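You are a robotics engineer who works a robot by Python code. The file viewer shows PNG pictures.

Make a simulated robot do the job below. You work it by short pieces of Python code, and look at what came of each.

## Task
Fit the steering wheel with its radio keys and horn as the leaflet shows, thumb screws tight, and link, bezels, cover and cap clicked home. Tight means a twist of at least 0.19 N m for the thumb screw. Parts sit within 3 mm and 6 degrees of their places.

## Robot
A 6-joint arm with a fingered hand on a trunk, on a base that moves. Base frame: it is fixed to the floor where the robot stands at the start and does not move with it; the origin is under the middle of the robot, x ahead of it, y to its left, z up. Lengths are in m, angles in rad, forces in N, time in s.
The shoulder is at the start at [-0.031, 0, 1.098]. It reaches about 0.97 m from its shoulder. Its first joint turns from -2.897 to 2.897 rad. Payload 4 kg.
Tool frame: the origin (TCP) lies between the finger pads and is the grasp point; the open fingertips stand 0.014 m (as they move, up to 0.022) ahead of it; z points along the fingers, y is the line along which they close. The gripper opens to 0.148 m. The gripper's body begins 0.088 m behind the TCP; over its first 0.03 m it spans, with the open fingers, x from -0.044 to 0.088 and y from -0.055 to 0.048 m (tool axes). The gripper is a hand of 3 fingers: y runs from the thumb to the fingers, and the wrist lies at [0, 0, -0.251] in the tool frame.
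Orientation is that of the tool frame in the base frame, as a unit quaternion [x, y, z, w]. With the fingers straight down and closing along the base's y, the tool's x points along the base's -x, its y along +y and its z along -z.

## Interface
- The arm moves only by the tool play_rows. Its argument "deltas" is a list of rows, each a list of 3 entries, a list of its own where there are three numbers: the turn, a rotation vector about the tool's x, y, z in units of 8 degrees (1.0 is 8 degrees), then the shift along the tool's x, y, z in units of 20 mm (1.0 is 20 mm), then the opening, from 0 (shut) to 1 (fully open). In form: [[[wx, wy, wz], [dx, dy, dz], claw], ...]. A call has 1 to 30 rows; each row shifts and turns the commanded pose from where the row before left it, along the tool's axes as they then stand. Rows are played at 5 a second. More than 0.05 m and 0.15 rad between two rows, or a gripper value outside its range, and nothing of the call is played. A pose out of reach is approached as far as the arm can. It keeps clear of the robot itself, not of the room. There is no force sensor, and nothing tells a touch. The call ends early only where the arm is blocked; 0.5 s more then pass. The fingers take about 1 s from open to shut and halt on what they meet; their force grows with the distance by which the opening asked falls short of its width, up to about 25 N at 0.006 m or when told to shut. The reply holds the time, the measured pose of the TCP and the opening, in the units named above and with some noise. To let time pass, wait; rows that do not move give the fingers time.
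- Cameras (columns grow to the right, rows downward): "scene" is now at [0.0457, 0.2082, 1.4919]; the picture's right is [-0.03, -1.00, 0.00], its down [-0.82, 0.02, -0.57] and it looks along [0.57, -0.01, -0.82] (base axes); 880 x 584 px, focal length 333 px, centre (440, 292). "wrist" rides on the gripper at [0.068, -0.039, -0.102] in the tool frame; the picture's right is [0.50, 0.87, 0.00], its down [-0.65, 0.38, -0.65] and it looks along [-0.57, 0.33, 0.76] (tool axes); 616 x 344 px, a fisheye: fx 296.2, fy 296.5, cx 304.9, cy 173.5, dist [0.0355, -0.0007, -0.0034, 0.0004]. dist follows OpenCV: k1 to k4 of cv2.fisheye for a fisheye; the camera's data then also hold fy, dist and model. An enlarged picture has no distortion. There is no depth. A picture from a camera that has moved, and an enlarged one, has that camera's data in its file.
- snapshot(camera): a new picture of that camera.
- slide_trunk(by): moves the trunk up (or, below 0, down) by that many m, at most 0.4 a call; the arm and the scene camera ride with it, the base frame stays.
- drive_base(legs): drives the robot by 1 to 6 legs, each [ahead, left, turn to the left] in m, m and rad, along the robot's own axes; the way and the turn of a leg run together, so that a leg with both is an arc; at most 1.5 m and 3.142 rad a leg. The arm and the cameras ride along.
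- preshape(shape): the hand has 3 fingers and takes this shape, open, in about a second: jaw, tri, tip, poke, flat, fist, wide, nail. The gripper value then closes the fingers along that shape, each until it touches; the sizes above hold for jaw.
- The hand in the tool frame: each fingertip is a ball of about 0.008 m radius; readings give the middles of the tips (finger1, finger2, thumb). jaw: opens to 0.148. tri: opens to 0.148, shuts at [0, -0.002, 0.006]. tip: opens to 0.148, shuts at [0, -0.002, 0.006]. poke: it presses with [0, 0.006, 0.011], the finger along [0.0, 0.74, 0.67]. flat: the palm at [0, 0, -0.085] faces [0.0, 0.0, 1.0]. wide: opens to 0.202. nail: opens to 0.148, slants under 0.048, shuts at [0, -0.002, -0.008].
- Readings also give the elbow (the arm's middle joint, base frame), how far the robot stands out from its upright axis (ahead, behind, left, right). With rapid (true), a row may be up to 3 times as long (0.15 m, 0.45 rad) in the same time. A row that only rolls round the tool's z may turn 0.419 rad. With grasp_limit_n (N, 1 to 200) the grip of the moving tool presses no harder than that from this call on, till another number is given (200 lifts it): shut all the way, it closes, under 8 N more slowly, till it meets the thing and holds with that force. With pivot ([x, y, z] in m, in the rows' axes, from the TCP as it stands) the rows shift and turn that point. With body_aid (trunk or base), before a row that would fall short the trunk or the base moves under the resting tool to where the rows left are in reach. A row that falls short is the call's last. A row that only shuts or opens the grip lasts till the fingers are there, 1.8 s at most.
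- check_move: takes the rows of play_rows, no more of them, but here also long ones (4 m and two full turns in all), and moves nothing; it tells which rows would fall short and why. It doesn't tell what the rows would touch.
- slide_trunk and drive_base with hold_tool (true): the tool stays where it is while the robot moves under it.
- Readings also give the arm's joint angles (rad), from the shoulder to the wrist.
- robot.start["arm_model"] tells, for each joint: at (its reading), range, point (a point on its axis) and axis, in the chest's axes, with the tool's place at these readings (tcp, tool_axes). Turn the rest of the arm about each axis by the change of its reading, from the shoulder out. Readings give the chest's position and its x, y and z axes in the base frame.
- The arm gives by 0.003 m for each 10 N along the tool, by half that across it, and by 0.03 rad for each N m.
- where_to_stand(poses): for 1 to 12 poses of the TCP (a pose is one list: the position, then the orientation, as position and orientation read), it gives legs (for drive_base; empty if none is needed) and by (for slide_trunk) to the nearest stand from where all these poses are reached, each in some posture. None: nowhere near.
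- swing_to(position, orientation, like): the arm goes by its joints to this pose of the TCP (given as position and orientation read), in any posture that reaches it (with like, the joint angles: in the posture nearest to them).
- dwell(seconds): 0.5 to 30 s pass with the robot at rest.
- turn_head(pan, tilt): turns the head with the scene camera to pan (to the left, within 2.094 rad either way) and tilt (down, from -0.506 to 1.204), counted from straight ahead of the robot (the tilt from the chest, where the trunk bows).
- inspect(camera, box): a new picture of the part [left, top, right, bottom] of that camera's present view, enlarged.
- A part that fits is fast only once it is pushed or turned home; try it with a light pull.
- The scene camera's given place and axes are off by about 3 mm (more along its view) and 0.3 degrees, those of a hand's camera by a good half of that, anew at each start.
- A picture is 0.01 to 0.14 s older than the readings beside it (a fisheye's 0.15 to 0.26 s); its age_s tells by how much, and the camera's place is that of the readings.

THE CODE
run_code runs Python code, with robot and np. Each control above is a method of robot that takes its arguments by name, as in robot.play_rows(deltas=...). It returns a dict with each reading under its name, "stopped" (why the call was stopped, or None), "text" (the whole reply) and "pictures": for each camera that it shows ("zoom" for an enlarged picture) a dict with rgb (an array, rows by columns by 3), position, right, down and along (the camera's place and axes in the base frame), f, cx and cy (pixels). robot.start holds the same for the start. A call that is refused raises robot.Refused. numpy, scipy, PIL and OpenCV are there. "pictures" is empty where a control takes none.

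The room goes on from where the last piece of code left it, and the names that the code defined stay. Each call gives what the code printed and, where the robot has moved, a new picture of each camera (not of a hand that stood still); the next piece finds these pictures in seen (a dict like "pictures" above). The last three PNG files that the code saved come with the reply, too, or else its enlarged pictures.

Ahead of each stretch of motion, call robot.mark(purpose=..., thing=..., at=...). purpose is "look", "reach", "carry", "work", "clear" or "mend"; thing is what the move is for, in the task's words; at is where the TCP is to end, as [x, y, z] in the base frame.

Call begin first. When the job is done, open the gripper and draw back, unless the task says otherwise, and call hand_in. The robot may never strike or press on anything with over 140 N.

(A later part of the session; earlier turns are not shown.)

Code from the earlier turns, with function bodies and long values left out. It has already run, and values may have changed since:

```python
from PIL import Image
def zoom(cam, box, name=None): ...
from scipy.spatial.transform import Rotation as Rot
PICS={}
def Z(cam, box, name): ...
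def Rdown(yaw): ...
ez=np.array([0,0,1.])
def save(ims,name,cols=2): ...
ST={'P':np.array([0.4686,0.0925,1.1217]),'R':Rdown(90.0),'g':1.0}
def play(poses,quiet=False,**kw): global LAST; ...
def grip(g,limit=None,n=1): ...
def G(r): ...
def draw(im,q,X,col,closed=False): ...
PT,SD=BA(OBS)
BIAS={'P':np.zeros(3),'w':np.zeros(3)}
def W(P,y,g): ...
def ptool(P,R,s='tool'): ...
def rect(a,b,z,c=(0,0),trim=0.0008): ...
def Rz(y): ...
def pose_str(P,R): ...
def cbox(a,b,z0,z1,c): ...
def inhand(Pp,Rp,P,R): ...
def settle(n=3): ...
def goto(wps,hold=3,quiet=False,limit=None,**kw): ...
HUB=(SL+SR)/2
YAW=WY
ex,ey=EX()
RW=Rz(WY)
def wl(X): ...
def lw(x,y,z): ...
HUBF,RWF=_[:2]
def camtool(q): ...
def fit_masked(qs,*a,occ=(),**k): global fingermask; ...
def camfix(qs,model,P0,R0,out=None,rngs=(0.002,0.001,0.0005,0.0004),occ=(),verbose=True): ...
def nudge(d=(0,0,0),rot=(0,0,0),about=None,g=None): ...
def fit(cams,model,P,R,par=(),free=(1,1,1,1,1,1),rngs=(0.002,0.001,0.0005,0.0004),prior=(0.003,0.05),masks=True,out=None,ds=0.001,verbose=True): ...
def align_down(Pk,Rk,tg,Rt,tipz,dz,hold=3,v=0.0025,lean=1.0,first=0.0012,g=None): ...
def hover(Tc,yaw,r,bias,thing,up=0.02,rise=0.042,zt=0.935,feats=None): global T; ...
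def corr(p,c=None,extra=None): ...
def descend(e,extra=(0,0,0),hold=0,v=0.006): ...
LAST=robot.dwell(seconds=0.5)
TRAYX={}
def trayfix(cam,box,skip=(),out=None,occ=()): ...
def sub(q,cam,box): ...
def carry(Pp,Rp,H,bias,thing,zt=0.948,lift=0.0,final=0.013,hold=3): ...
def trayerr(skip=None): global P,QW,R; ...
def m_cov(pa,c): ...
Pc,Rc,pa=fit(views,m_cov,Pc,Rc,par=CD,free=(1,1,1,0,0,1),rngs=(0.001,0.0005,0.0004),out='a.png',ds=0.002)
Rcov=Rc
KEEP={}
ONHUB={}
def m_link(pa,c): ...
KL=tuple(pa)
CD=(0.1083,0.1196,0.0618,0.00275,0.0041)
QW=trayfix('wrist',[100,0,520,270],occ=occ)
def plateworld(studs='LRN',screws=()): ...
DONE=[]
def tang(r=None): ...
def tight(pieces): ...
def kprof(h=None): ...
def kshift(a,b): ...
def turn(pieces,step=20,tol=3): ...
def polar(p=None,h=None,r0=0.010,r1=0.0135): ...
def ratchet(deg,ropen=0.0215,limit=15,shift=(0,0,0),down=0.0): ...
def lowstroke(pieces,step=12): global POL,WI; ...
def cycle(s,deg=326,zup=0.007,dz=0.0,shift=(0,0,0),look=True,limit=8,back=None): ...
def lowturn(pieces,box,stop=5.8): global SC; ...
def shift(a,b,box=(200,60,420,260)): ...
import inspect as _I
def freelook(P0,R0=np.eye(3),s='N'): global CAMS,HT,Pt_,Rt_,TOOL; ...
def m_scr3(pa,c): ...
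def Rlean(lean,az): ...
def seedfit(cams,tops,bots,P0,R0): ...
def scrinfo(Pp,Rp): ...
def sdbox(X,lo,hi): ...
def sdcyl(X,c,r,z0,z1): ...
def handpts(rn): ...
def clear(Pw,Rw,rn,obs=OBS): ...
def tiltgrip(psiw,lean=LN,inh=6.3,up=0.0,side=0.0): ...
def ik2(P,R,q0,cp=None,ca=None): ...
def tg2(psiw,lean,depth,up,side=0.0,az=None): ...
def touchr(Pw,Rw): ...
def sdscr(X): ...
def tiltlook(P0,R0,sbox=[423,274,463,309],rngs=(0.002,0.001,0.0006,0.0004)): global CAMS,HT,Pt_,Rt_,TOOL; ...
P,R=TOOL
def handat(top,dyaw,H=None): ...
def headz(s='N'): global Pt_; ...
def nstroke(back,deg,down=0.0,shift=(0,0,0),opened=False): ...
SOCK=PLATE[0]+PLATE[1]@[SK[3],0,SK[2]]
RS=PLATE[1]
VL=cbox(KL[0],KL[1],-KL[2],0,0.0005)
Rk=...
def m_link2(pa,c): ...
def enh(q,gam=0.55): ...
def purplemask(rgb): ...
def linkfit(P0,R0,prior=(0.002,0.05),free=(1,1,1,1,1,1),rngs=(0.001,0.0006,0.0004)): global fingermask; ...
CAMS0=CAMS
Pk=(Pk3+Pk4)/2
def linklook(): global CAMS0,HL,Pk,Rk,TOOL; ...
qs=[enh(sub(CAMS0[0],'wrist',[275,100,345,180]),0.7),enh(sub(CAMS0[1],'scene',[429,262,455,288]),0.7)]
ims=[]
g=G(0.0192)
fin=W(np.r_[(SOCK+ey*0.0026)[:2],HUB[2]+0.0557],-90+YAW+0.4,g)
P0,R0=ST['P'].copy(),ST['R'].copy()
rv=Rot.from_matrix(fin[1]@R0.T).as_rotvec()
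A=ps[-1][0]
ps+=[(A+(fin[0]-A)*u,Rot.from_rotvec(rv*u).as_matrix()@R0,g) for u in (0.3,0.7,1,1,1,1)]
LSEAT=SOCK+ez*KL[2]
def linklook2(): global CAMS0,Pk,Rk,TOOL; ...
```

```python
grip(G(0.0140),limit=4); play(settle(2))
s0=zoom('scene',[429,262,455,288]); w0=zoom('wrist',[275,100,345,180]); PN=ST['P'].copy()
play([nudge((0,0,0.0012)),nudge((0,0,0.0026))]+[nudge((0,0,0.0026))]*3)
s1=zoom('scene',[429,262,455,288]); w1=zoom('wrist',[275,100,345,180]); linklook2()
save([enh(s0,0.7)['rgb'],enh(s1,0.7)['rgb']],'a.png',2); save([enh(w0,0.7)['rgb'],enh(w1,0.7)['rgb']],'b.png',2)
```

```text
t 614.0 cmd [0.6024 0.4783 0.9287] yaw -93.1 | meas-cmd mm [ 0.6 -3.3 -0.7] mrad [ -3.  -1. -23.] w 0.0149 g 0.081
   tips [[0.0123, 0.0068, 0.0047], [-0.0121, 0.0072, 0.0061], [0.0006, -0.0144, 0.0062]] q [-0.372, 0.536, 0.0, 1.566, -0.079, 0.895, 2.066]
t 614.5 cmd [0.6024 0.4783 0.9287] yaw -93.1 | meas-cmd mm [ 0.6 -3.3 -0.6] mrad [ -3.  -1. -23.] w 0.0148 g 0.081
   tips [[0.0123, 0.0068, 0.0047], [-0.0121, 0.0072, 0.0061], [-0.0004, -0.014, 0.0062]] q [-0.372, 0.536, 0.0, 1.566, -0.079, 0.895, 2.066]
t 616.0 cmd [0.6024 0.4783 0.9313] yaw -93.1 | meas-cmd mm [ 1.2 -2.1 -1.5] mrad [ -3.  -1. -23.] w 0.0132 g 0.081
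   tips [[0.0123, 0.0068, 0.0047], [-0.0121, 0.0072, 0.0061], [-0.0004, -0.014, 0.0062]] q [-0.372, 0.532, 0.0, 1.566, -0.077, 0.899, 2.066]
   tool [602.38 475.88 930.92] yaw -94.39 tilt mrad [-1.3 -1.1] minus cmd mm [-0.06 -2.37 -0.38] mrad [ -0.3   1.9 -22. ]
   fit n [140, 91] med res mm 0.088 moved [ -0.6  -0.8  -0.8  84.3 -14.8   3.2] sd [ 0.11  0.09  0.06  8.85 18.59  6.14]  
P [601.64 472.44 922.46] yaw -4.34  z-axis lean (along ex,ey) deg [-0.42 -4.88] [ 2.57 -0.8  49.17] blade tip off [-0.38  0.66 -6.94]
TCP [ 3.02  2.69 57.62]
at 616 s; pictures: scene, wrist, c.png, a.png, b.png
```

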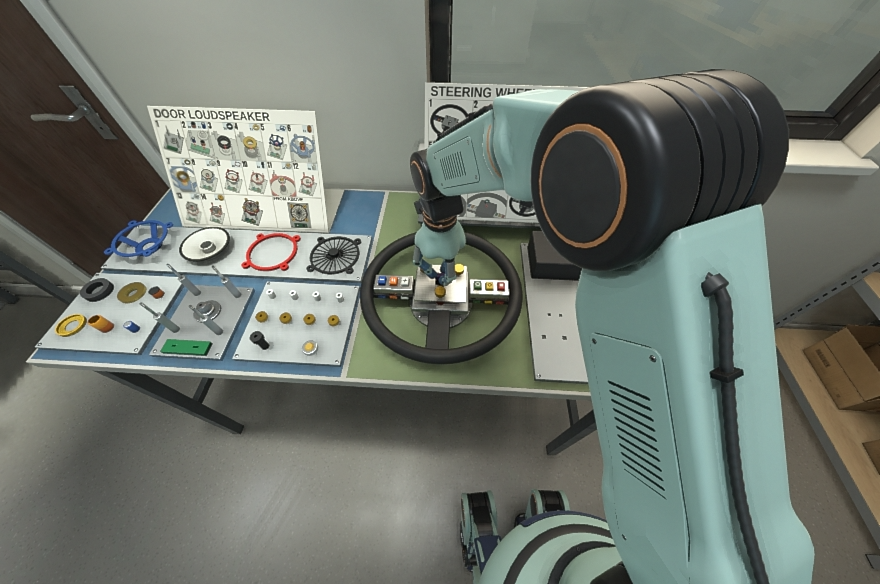

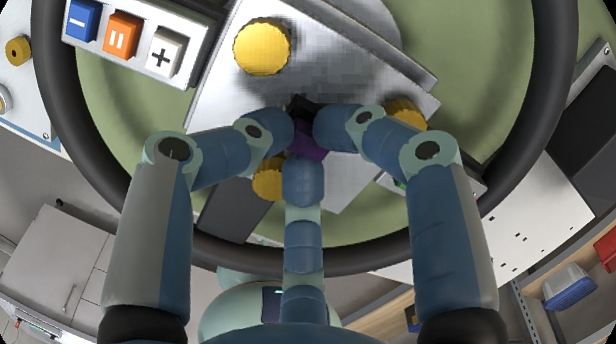

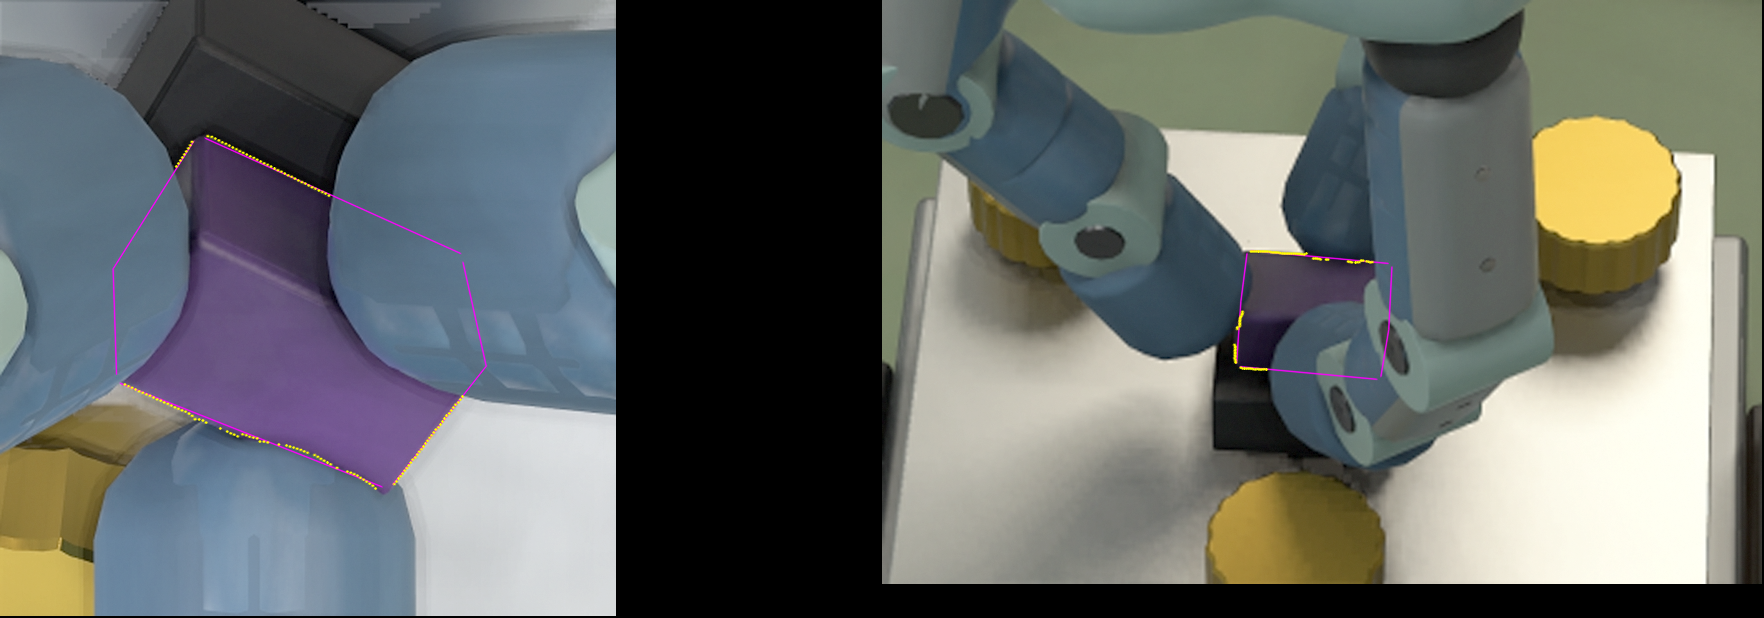

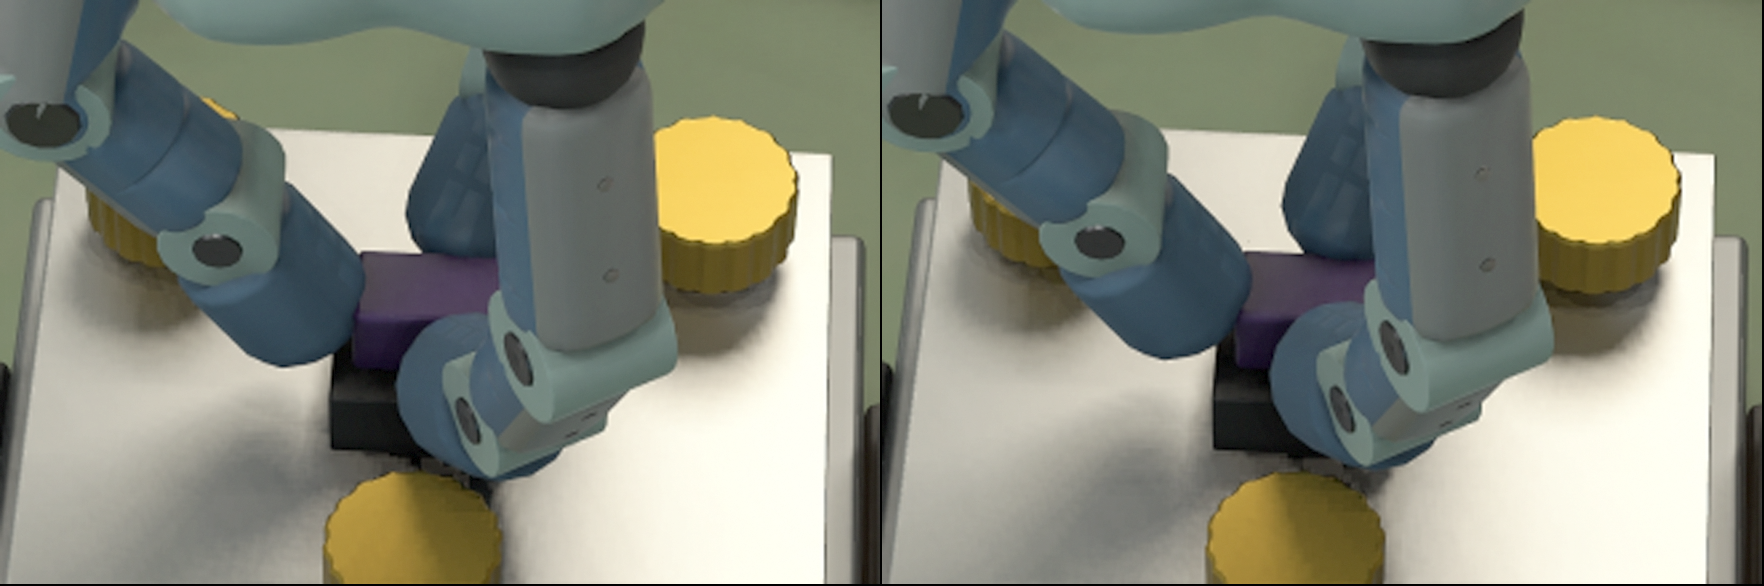

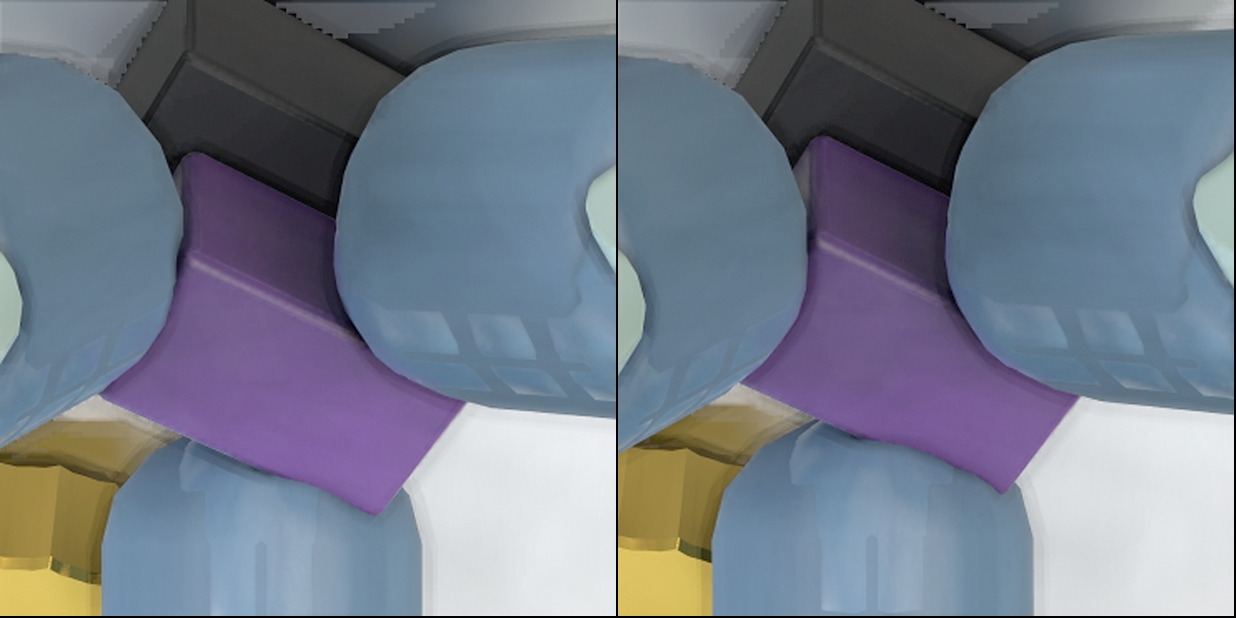

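```python
ONHUB['link']=(LSEAT.copy(),RS.copy(),VL,m_link)
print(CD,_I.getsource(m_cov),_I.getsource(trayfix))
q=corr(Z('scene',[510,205,620,290],'a'))
def onz(q,uv,z):
    d=np.array(q['along'])+np.array(q['right'])*(uv[0]-q['cx'])/q['f']+np.array(q['down'])*(uv[1]-q['cy'])/q['f']; p=np.array(q['position']); return p+d*(z-p[2])/d[2]
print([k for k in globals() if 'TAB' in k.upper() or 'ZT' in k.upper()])
```

```text
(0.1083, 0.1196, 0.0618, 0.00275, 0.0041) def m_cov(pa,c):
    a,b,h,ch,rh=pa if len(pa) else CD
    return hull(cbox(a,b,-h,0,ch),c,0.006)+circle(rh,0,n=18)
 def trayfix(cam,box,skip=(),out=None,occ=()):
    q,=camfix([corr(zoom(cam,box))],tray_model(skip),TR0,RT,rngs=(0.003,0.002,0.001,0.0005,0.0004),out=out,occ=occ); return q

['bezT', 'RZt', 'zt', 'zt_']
at 616 s; pictures: a.png
```

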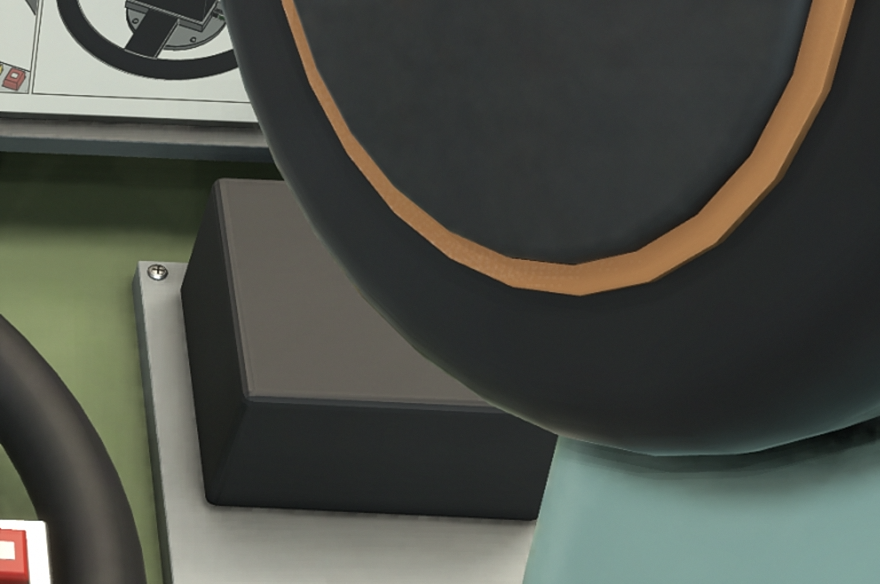

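```python
s0=robot.start['pictures']['scene']; print(s0['position'],list(KEEP.keys()),list(PICS.keys()))
Image.fromarray(s0['rgb']).crop((200,140,560,320)).resize((1440,720),Image.LANCZOS).save('a.png'); qb=corr(Z('scene',[405,195,485,250],'b'))
```

```text
[0.0457 0.2082 1.4919] ['s_far', 'w_bez', 's_near', 's_sock', 's_scr23', 's_link', 'w_link', 'w_scr', 'w_link2', 'w_scr1', 'w_scr23', 's_cov', 't0', 'pol_a', 'sc_a', 'l0'] ['w0', 's0', 's0w', 'A_trayN', 'A_trayF', 'A_hub', 'B_hub', 'B_trayN', 'B_trayF', 'B_w1', 'B_w2', 'B_w3', 'C_s', 'C_w1', 'C_w2', 't1', 't2', 't3', 't4', 'a', 'b', 'D_w', 'D_s', 'D_w2', 'L0', 'L1', 'S', 'L2', 'boards', 'a.png', 'b.png', 'c']
at 616 s; pictures: a.png, b.png
```

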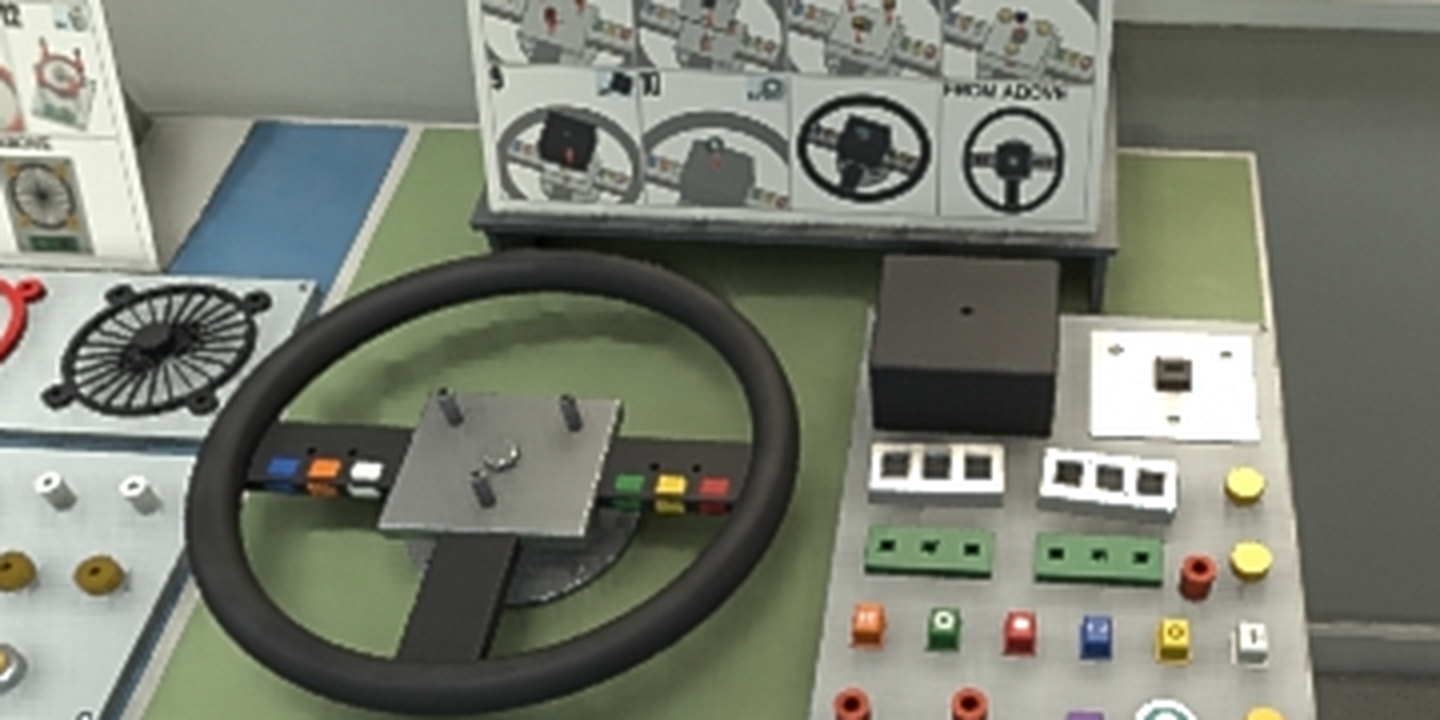

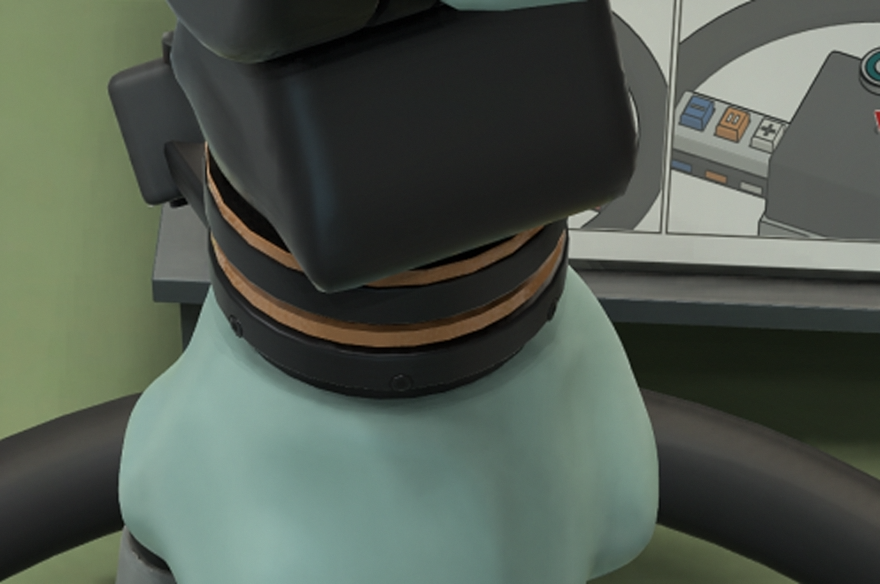

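```python
def ray(q,uv):
    d=np.array(q['along'])+np.array(q['right'])*(uv[0]-q['cx'])/q['f']+np.array(q['down'])*(uv[1]-q['cy'])/q['f']; return np.array(q['position'],float),d/np.linalg.norm(d)
def tri2(r1,r2):
    A=np.zeros((3,3)); b=np.zeros(3)
    for p,d in (r1,r2): M=np.eye(3)-np.outer(d,d); A+=M; b+=M@p
    X=np.linalg.solve(A,b); return X,[np.linalg.norm(np.cross(X-p,d)) for p,d in (r1,r2)]
X,er=tri2(ray(s0,(200+471/4,140+221/4)),ray(qb,(152,281))); print(X,er)
for z in (X[2]-0.02,X[2],X[2]+0.02):
    A=onz(s0,(200+1119/4,140+246/4),z); print('ledge right corner',A.round(4),'ahead of the cover centre',((A-PT['cov'])@ex).round(4))
# the leg's foot, on the table
for zt0 in (0.815,0.825): F=onz(s0,(200+1095/4,140+318/4),zt0); print('leg (where the tray hides it)',F.round(3),((F-PT['cov'])@ex).round(3))
print('leaflet bottom',[((onz(s0,(200+1092/4,140+232/4),X[2])-PT['cov'])@ex).round(3)])
```

```text
[0.8079 0.5296 0.8841] [np.float64(0.0016980955643025868), np.float64(0.0016980955643027286)]
ledge right corner [0.7914 0.0766 0.8641] ahead of the cover centre 0.0984
ledge right corner [0.7677 0.0807 0.8841] ahead of the cover centre 0.0744
ledge right corner [0.7439 0.0849 0.9041] ahead of the cover centre 0.0504
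leg (where the tray hides it) [0.771 0.091 0.815] 0.077
leg (where the tray hides it) [0.761 0.093 0.825] 0.066
leaflet bottom [np.float64(0.088)]
at 616 s; pictures: none, as the robot has not moved
```

```python
robot.mark(purpose='clear',thing='link',at=(ST['P']+ez*0.022).tolist())
play([(ST['P'],ST['R'],G(0.019))],quiet=True,grasp_limit_n=25)
Tc=np.r_[(PT['cov']+ex*0.004)[:2],PT['cov'][2]+0.0008]
e=hover(Tc,YAW+1.2,0.082,(-0.002,-0.0025,0),'cover',up=0.026,rise=0.02,zt=0.955)
print(np.degrees(Rot.from_matrix(Rdown(YAW)@R.T).as_rotvec()))
```

```text
t 621.1 cmd [0.7079 0.1872 0.9208] yaw -3.7 | meas-cmd mm [-7.1 -4.4 -0.2] mrad [ -0.  -3. -27.] w 0.148 g 1.0
   tips [[0.0712, 0.0406, 0.0059], [-0.0719, 0.0403, 0.0063], [-0.0002, -0.0825, 0.0056]] q [0.162, 0.717, 0.0, 1.223, 0.03, 1.045, -0.084]
   fit n [241] med res mm 0.089 moved [1.5 0.9 0.9 0.5 0.6 0.1] sd [0.09 0.12 0.08 0.69 0.45 0.37]  
   tool [699.59 180.08 920.5 ] yaw -5.29 tilt mrad [-0.3 -3. ] minus cmd mm [-8.35 -7.08 -0.32] mrad [ -0.2  -3.  -27.8]
err [-5.94 -5.11 25.68]
[0.0151 0.1712 0.3911]
at 621 s; pictures: scene, wrist, 1219_zoom.png
```

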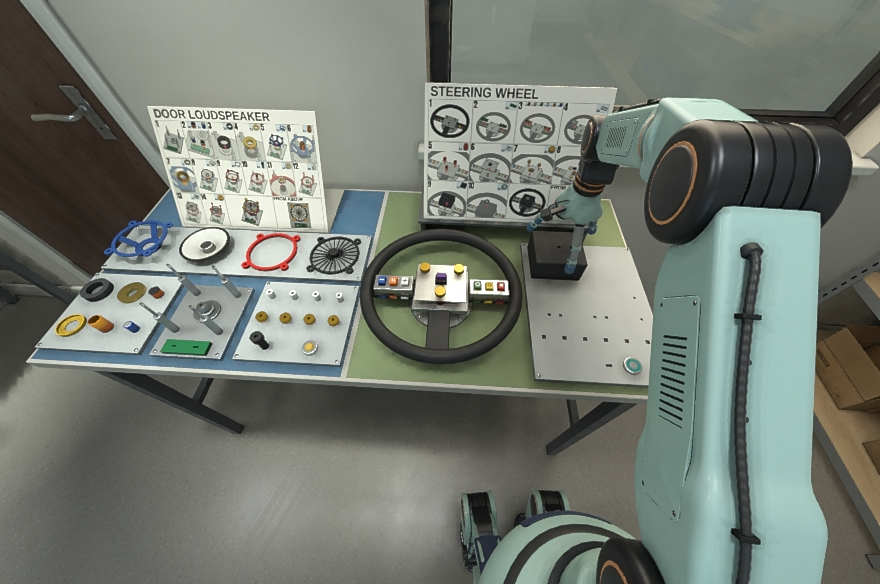

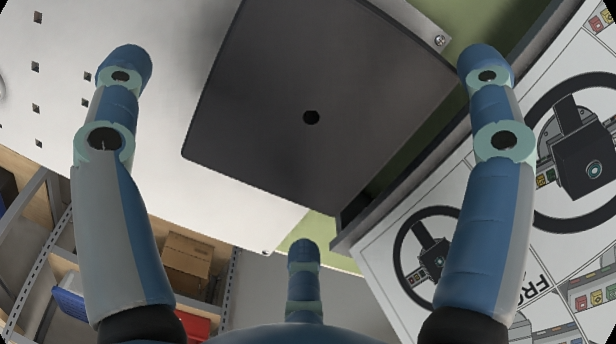

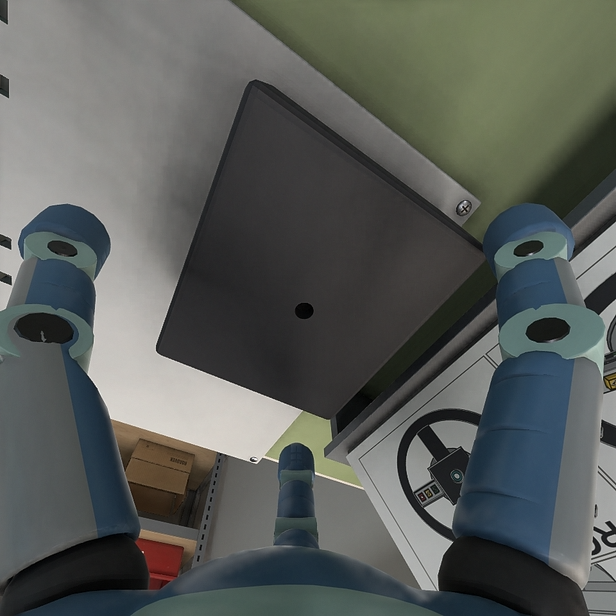

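```python
P1,R1,_=fit([QW],m_cov,PT['cov'],Rcov,free=(1,1,1,0,0,1),rngs=(0.002,0.001,0.0005,0.0004),prior=(0.002,0.03),out='c.png'); print(pose_str(P1,R1))
a=nudge((-e[0],-e[1],-0.003),rot=(0,0.15,0.4)); b=nudge((-e[0],-e[1],-0.0085),rot=(0,0.15,0.4))
goto([a,b],v=0.006,vstart=0.004,vend=0.002,acc=0.002,blend=0.002,hold=3,quiet=True)
e=trayerr(); print(np.degrees(Rot.from_matrix(Rdown(YAW)@R.T).as_rotvec()))
```

```text
fit n [553] med res mm 0.096 moved [ 0.   0.  -0.   0.   0.   0.8] sd [0.02 0.02 0.05 0.34]  
P [701.96 185.02 893.98] yaw -4.91  z-axis lean (along ex,ey) deg [0. 0.]
   fit n [200] med res mm 0.072 moved [ 1.1  0.5 -0.9  0.1  0.2 -0.2] sd [0.16 0.14 0.13 0.86 1.11 0.55]  
   tool [705.8  185.17 913.1 ] yaw -4.72 tilt mrad [-1.3 -1.4] minus cmd mm [-8.49 -6.57  0.78] mrad [ -1.6  -4.  -24.8]
err [-0.18  0.5  18.28]
[ 0.0767  0.0772 -0.1763]
at 623 s; pictures: scene, wrist, c.png
```

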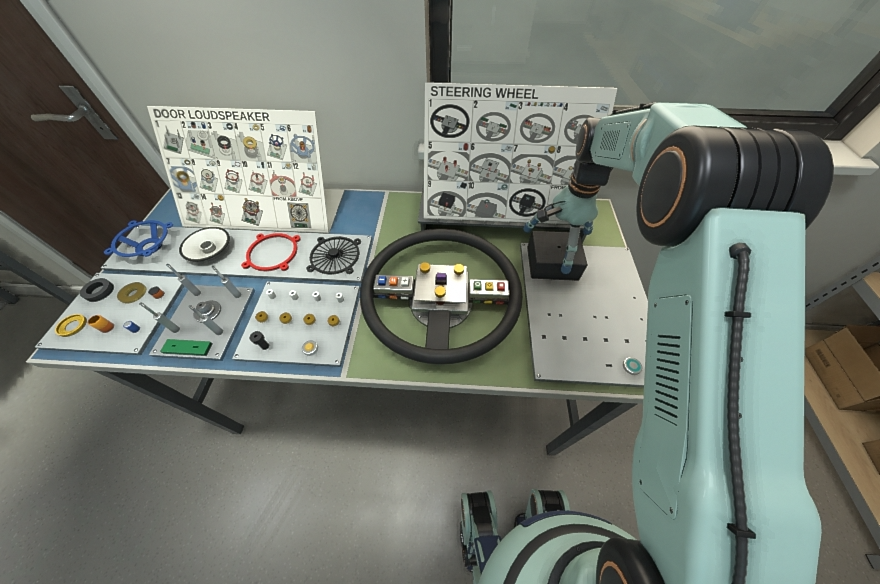

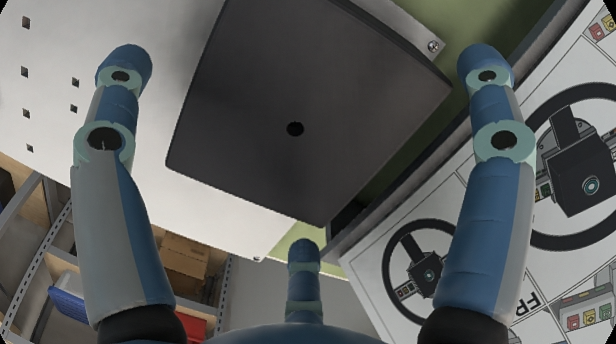

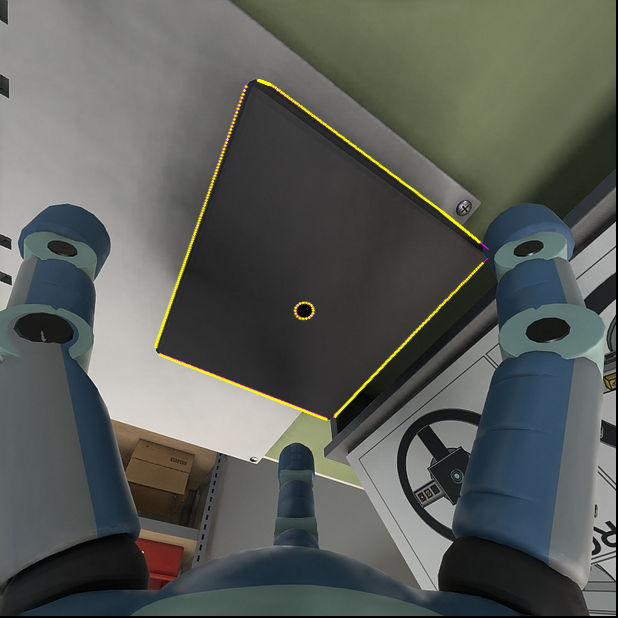

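```python
descend(e,hold=2,v=0.005); e2=trayerr()
grip(0,limit=14); play(settle(3))
q0=QW; trayerr(('cov',)); P1,R1,_=fit([QW],m_cov,PT['cov'],Rcov,free=(1,1,1,1,1,1),rngs=(0.003,0.002,0.001,0.0005,0.0004),prior=(0.002,0.02),out='c.png'); print(pose_str(P1,R1))
HC=inhand(P1,R1,P,R); print('in hand',(HC[0]*1e3).round(2),tang())
```

```text
fit n [192] med res mm 0.062 moved [ 1.1  1.  -1.1  0.9  0.3  0.2] sd [0.14 0.11 0.1  0.81 1.09 0.54]  
   tool [705.77 185.07 893.99] yaw -4.72 tilt mrad [ 0.4 -1.9] minus cmd mm [-8.65 -6.16 -0.05] mrad [  0.1  -4.5 -24.7]
err [-0.2   0.39 -0.83]
t 627.4 cmd [0.7144 0.1912 0.894 ] yaw -3.3 | meas-cmd mm [-6.4 -4.9  0.6] mrad [  1.  -1. -26.] w 0.1326 g 0
   tips [[0.065, 0.0361, 0.0069], [-0.0663, 0.0363, 0.0062], [0.0, -0.0677, 0.0069]] q [0.152, 0.768, 0.0, 1.204, 0.028, 1.018, -0.084]
t 628.2 cmd [0.7144 0.1912 0.894 ] yaw -3.3 | meas-cmd mm [-6.6 -4.9  0.6] mrad [  1.  -1. -26.] w 0.1324 g 0
   tips [[0.065, 0.0361, 0.0069], [-0.0663, 0.0363, 0.0062], [0.0, -0.0677, 0.0069]] q [0.152, 0.768, 0.0, 1.204, 0.028, 1.018, -0.082]
numpy/_core/fromnumeric.py:3860: RuntimeWarning: Mean of empty slice.
  return _methods._mean(a, axis=axis, dtype=dtype,
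numpy/_core/_methods.py:144: RuntimeWarning: invalid value encountered in scalar divide
  ret = ret.dtype.type(ret / rcount)
   fit n [] med res mm nan moved [0. 0. 0. 0. 0. 0.] sd [0.8 0.8 0.8 1.2 1.2 1.2]  
   tool [707.57 185.7  894.5 ] yaw -4.72 tilt mrad [-0.1  0. ] minus cmd mm [-6.86 -5.53  0.46] mrad [ -0.3  -2.6 -24.8]
err [ 1.53  1.18 -0.32]
   fit n [481] med res mm 0.070 moved [-1.2  1.1  0.3 -0.3 10.6  4.1] sd [0.03 0.03 0.04 0.78 1.16 0.4 ]  
P [700.77 186.06 894.28] yaw -4.72  z-axis lean (along ex,ey) deg [0.6  0.07]
in hand [-0.2  -6.8   0.22] (array([-1.2,  1.7,  0. ]), array([74.3, 75.6, 67.7]))
at 628 s; pictures: scene, wrist, c.png
```

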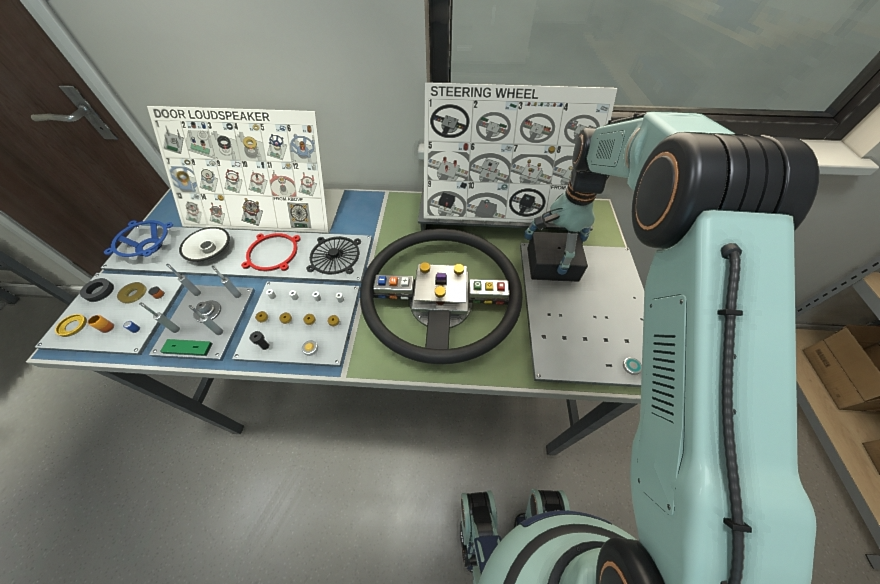

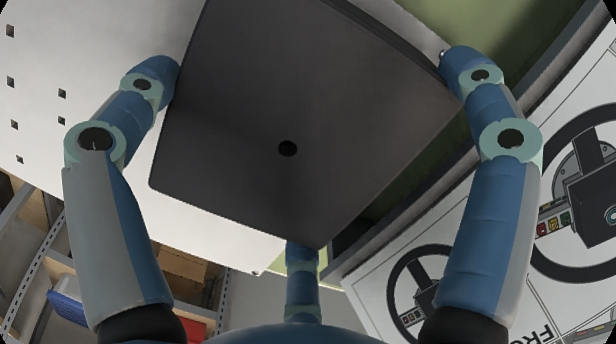

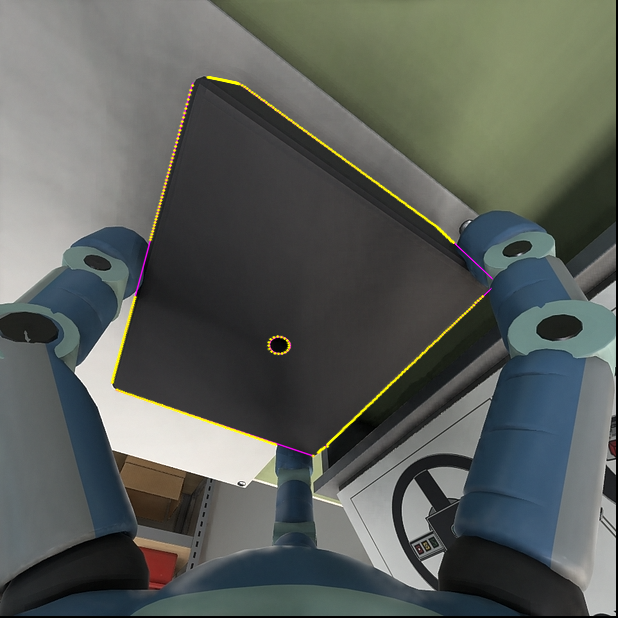

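```python
del TRAYX['cov']; VC=cbox(CD[0],CD[1],-CD[2],0,CD[3]); RC=RWF.copy(); CSEAT=HUBF+RWF@[0,0,CD[2]]; print(pose_str(CSEAT,RC),wl(CSEAT)*1e3)
carry(CSEAT+ez*0.049,Rz(1.35)@RC,HC,(0.0003,-0.0025,-0.0005),'cover',zt=0.997,lift=0.02,final=0.049)
def covlook(free=(1,1,1,1,1,1)):
    global CAMS,TOOL,Pc,Rc,HC
    wm=plateworld(screws=DONE); qw=corr(zoom('wrist',[60,0,540,290])); P,R=camtool(qw); occ=[VC@(R@HC[1]).T+P+R@HC[0]]
    qw,=camfix([qw],wm,HUBF,RWF,occ=occ,out='a.png',rngs=(0.003,0.002,0.001,0.0005,0.0004)); P,R=camtool(qw); ptool(P,R)
    Pp,Rp=P+R@HC[0],R@HC[1]; occ=[VC@Rp.T+Pp]
    qs,=camfix([corr(zoom('scene',[368,215,513,335]))],wm,HUBF,RWF,occ=occ,out='b.png',rngs=(0.0015,0.0008,0.0004))
    CAMS=[qw,sub(qs,'scene',[395,222,485,312])]; TOOL=(P,R)
    Pc,Rc,_=fit_masked(CAMS,m_cov,Pp,Rp,out='c.png',prior=(0.002,0.02),rngs=(0.002,0.001,0.0005,0.0004),free=free,ds=0.001); HC=inhand(Pc,Rc,P,R)
    print(pose_str(Pc,Rc),'top',(wl(Pc)*1e3).round(2),'rim centre',(wl(Pc+Rc@[0,0,-CD[2]])*1e3).round(2),'in hand',(HC[0]*1e3).round(2))
covlook()
```

```text
P [599.32 473.28 935.1 ] yaw -4.83  z-axis lean (along ex,ey) deg [ 0.2  -0.14] [ 0.1884 -0.168  61.8103]
t 632.3 cmd [0.6058 0.4756 0.9849] yaw -3.5 | meas-cmd mm [ 0.4 -1.9 -1.6] mrad [  2.  -4. -23.] w 0.1325 g 0.0
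   tips [[0.065, 0.0361, 0.0069], [-0.0666, 0.037, 0.0069], [0.0008, -0.0662, 0.0072]] q [-0.368, 0.459, 0.0, 1.52, -0.066, 1.007, 0.482]
   fit n [286] med res mm 0.107 moved [ 2.3  0.8 -0.5 -3.4 -0.5  0. ] sd [0.1  0.11 0.05 0.5  0.39 0.37]  
   tool [604.33 471.74 984.53] yaw -4.68 tilt mrad [ 7.6 -8.4] minus cmd mm [-1.49 -3.82 -0.35] mrad [  4.6  -1.  -20.7]
   fit n [596] med res mm 0.125 moved [ 0.   0.6  0.  -0.2 -0.2 -0.1] sd [0.21 0.26 0.19 0.3  0.35 0.27]  
   fit n [477, 482] med res mm 0.089 moved [ 0.7  0.1 -0.4 -7.3 -7.2 -3.5] sd [0.03 0.02 0.04 0.52 1.16 0.36]  
P [598.24 472.22 983.9 ] yaw -4.87  z-axis lean (along ex,ey) deg [-0.29 -0.03] top [ -0.8   -1.31 110.61] rim centre [-0.49 -1.29 48.81] in hand [-0.02 -6.11  0.58]
at 632 s; pictures: scene, wrist, a.png, b.png, c.png
```

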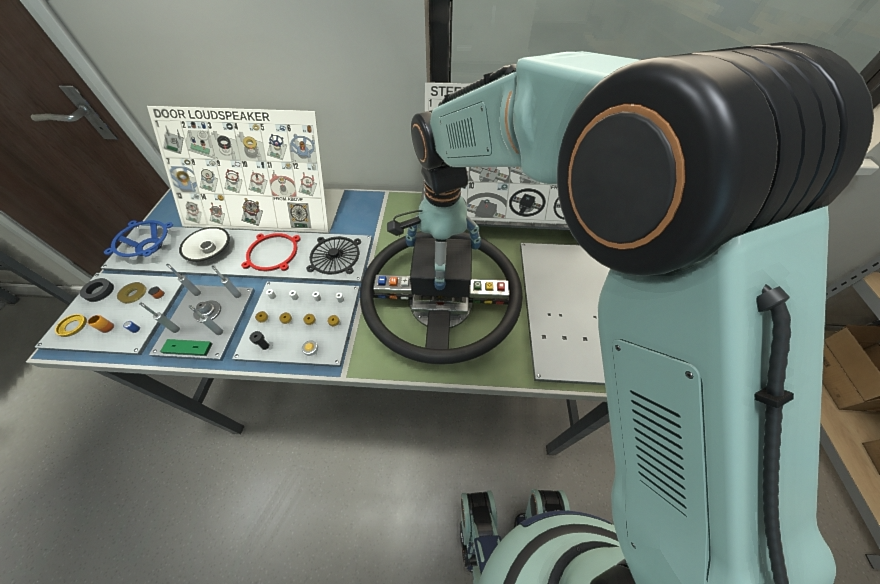

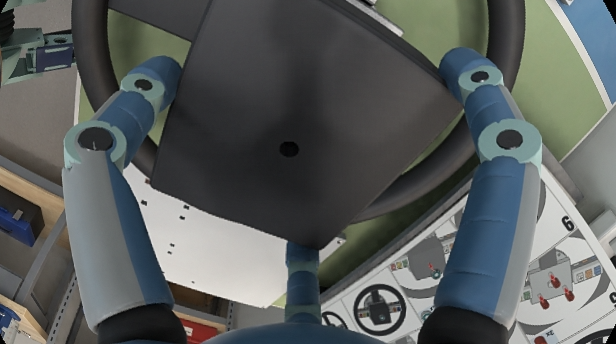

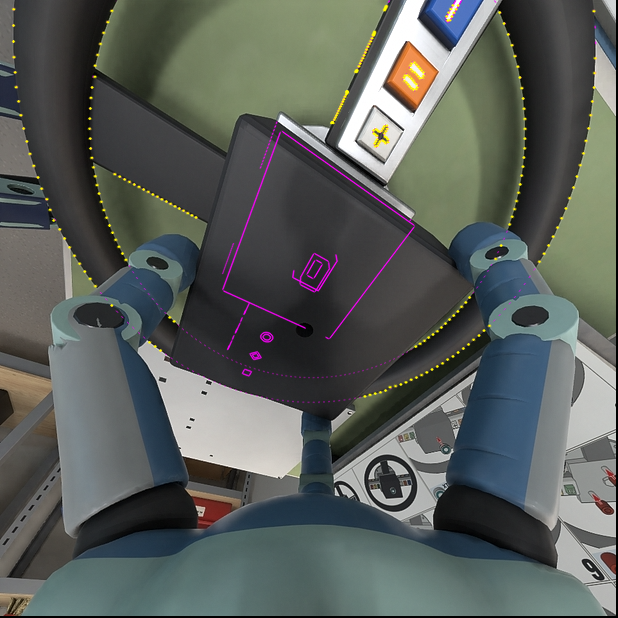

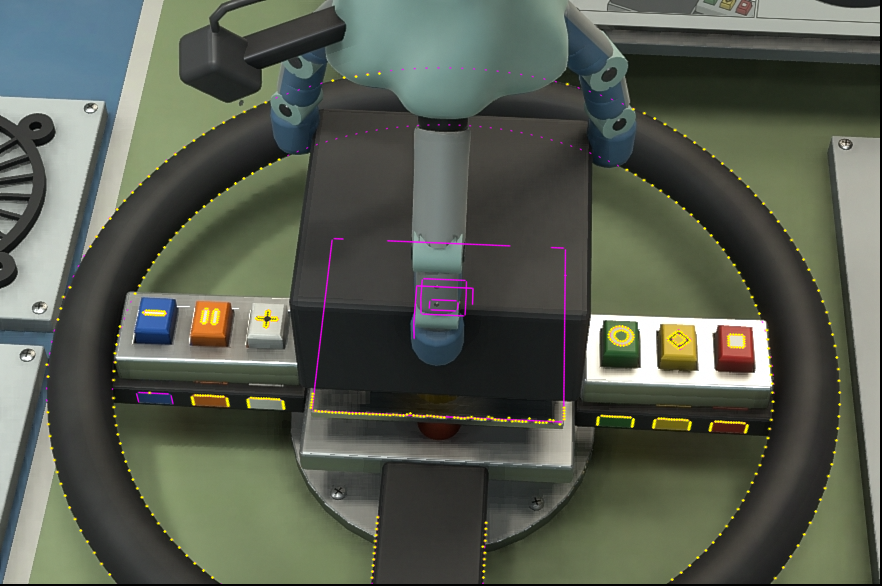

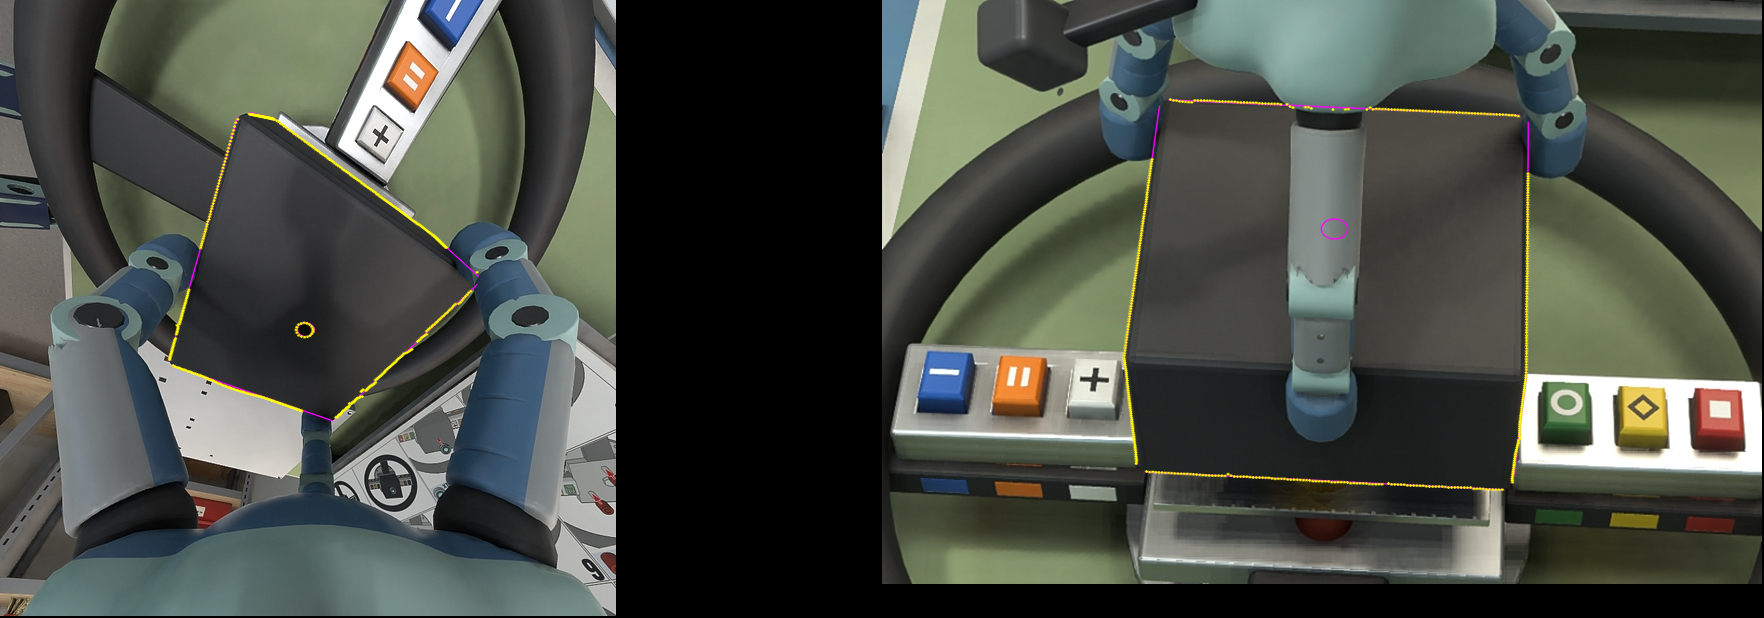

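```python
tgc=lw(0.0002,0.0,0.0); RCt=Rot.from_rotvec(RW@np.radians([0.07,0.1,0])).as_matrix()@Rz(-4.7)
align_down(Pc,Rc,tgc,RCt,-CD[2],0.0203,v=0.005,first=0.003)
covlook()
```

```text
t 634.0 cmd [0.607  0.4767 0.9645] yaw -3.3 | meas-cmd mm [ 0.4 -2.   0.5] mrad [ -0.  -1. -23.] w 0.1325 g 0.0
   tips [[0.065, 0.0361, 0.0069], [-0.0666, 0.037, 0.0069], [0.0008, -0.0662, 0.0072]] q [-0.367, 0.494, 0.0, 1.525, -0.063, 0.976, 0.48]
   fit n [286] med res mm 0.118 moved [ 1.8  0.1 -0.8 -2.  -1.9 -1.6] sd [0.09 0.09 0.06 0.42 0.38 0.41]  
   tool [605.45 472.94 964.1 ] yaw -4.69 tilt mrad [ 6.4 -0. ] minus cmd mm [-1.57 -3.78 -0.42] mrad [  1.9   0.6 -23.9]
   fit n [527] med res mm 0.102 moved [ 0.2  0.6  0.1 -0.1 -0.  -0.2] sd [0.21 0.27 0.19 0.3  0.34 0.27]  
   fit n [470, 475] med res mm 0.076 moved [ 0.1 -0.2 -0.   3.7  2.   0.7] sd [0.03 0.02 0.03 0.54 1.19 0.33]  
P [599.46 473.21 963.48] yaw -4.84  z-axis lean (along ex,ey) deg [ 0.31 -0.12] top [ 0.33 -0.22 90.19] rim centre [-0.   -0.1  28.39] in hand [-0.23 -5.99  0.62]
at 634 s; pictures: scene, wrist, a.png, b.png, c.png
```

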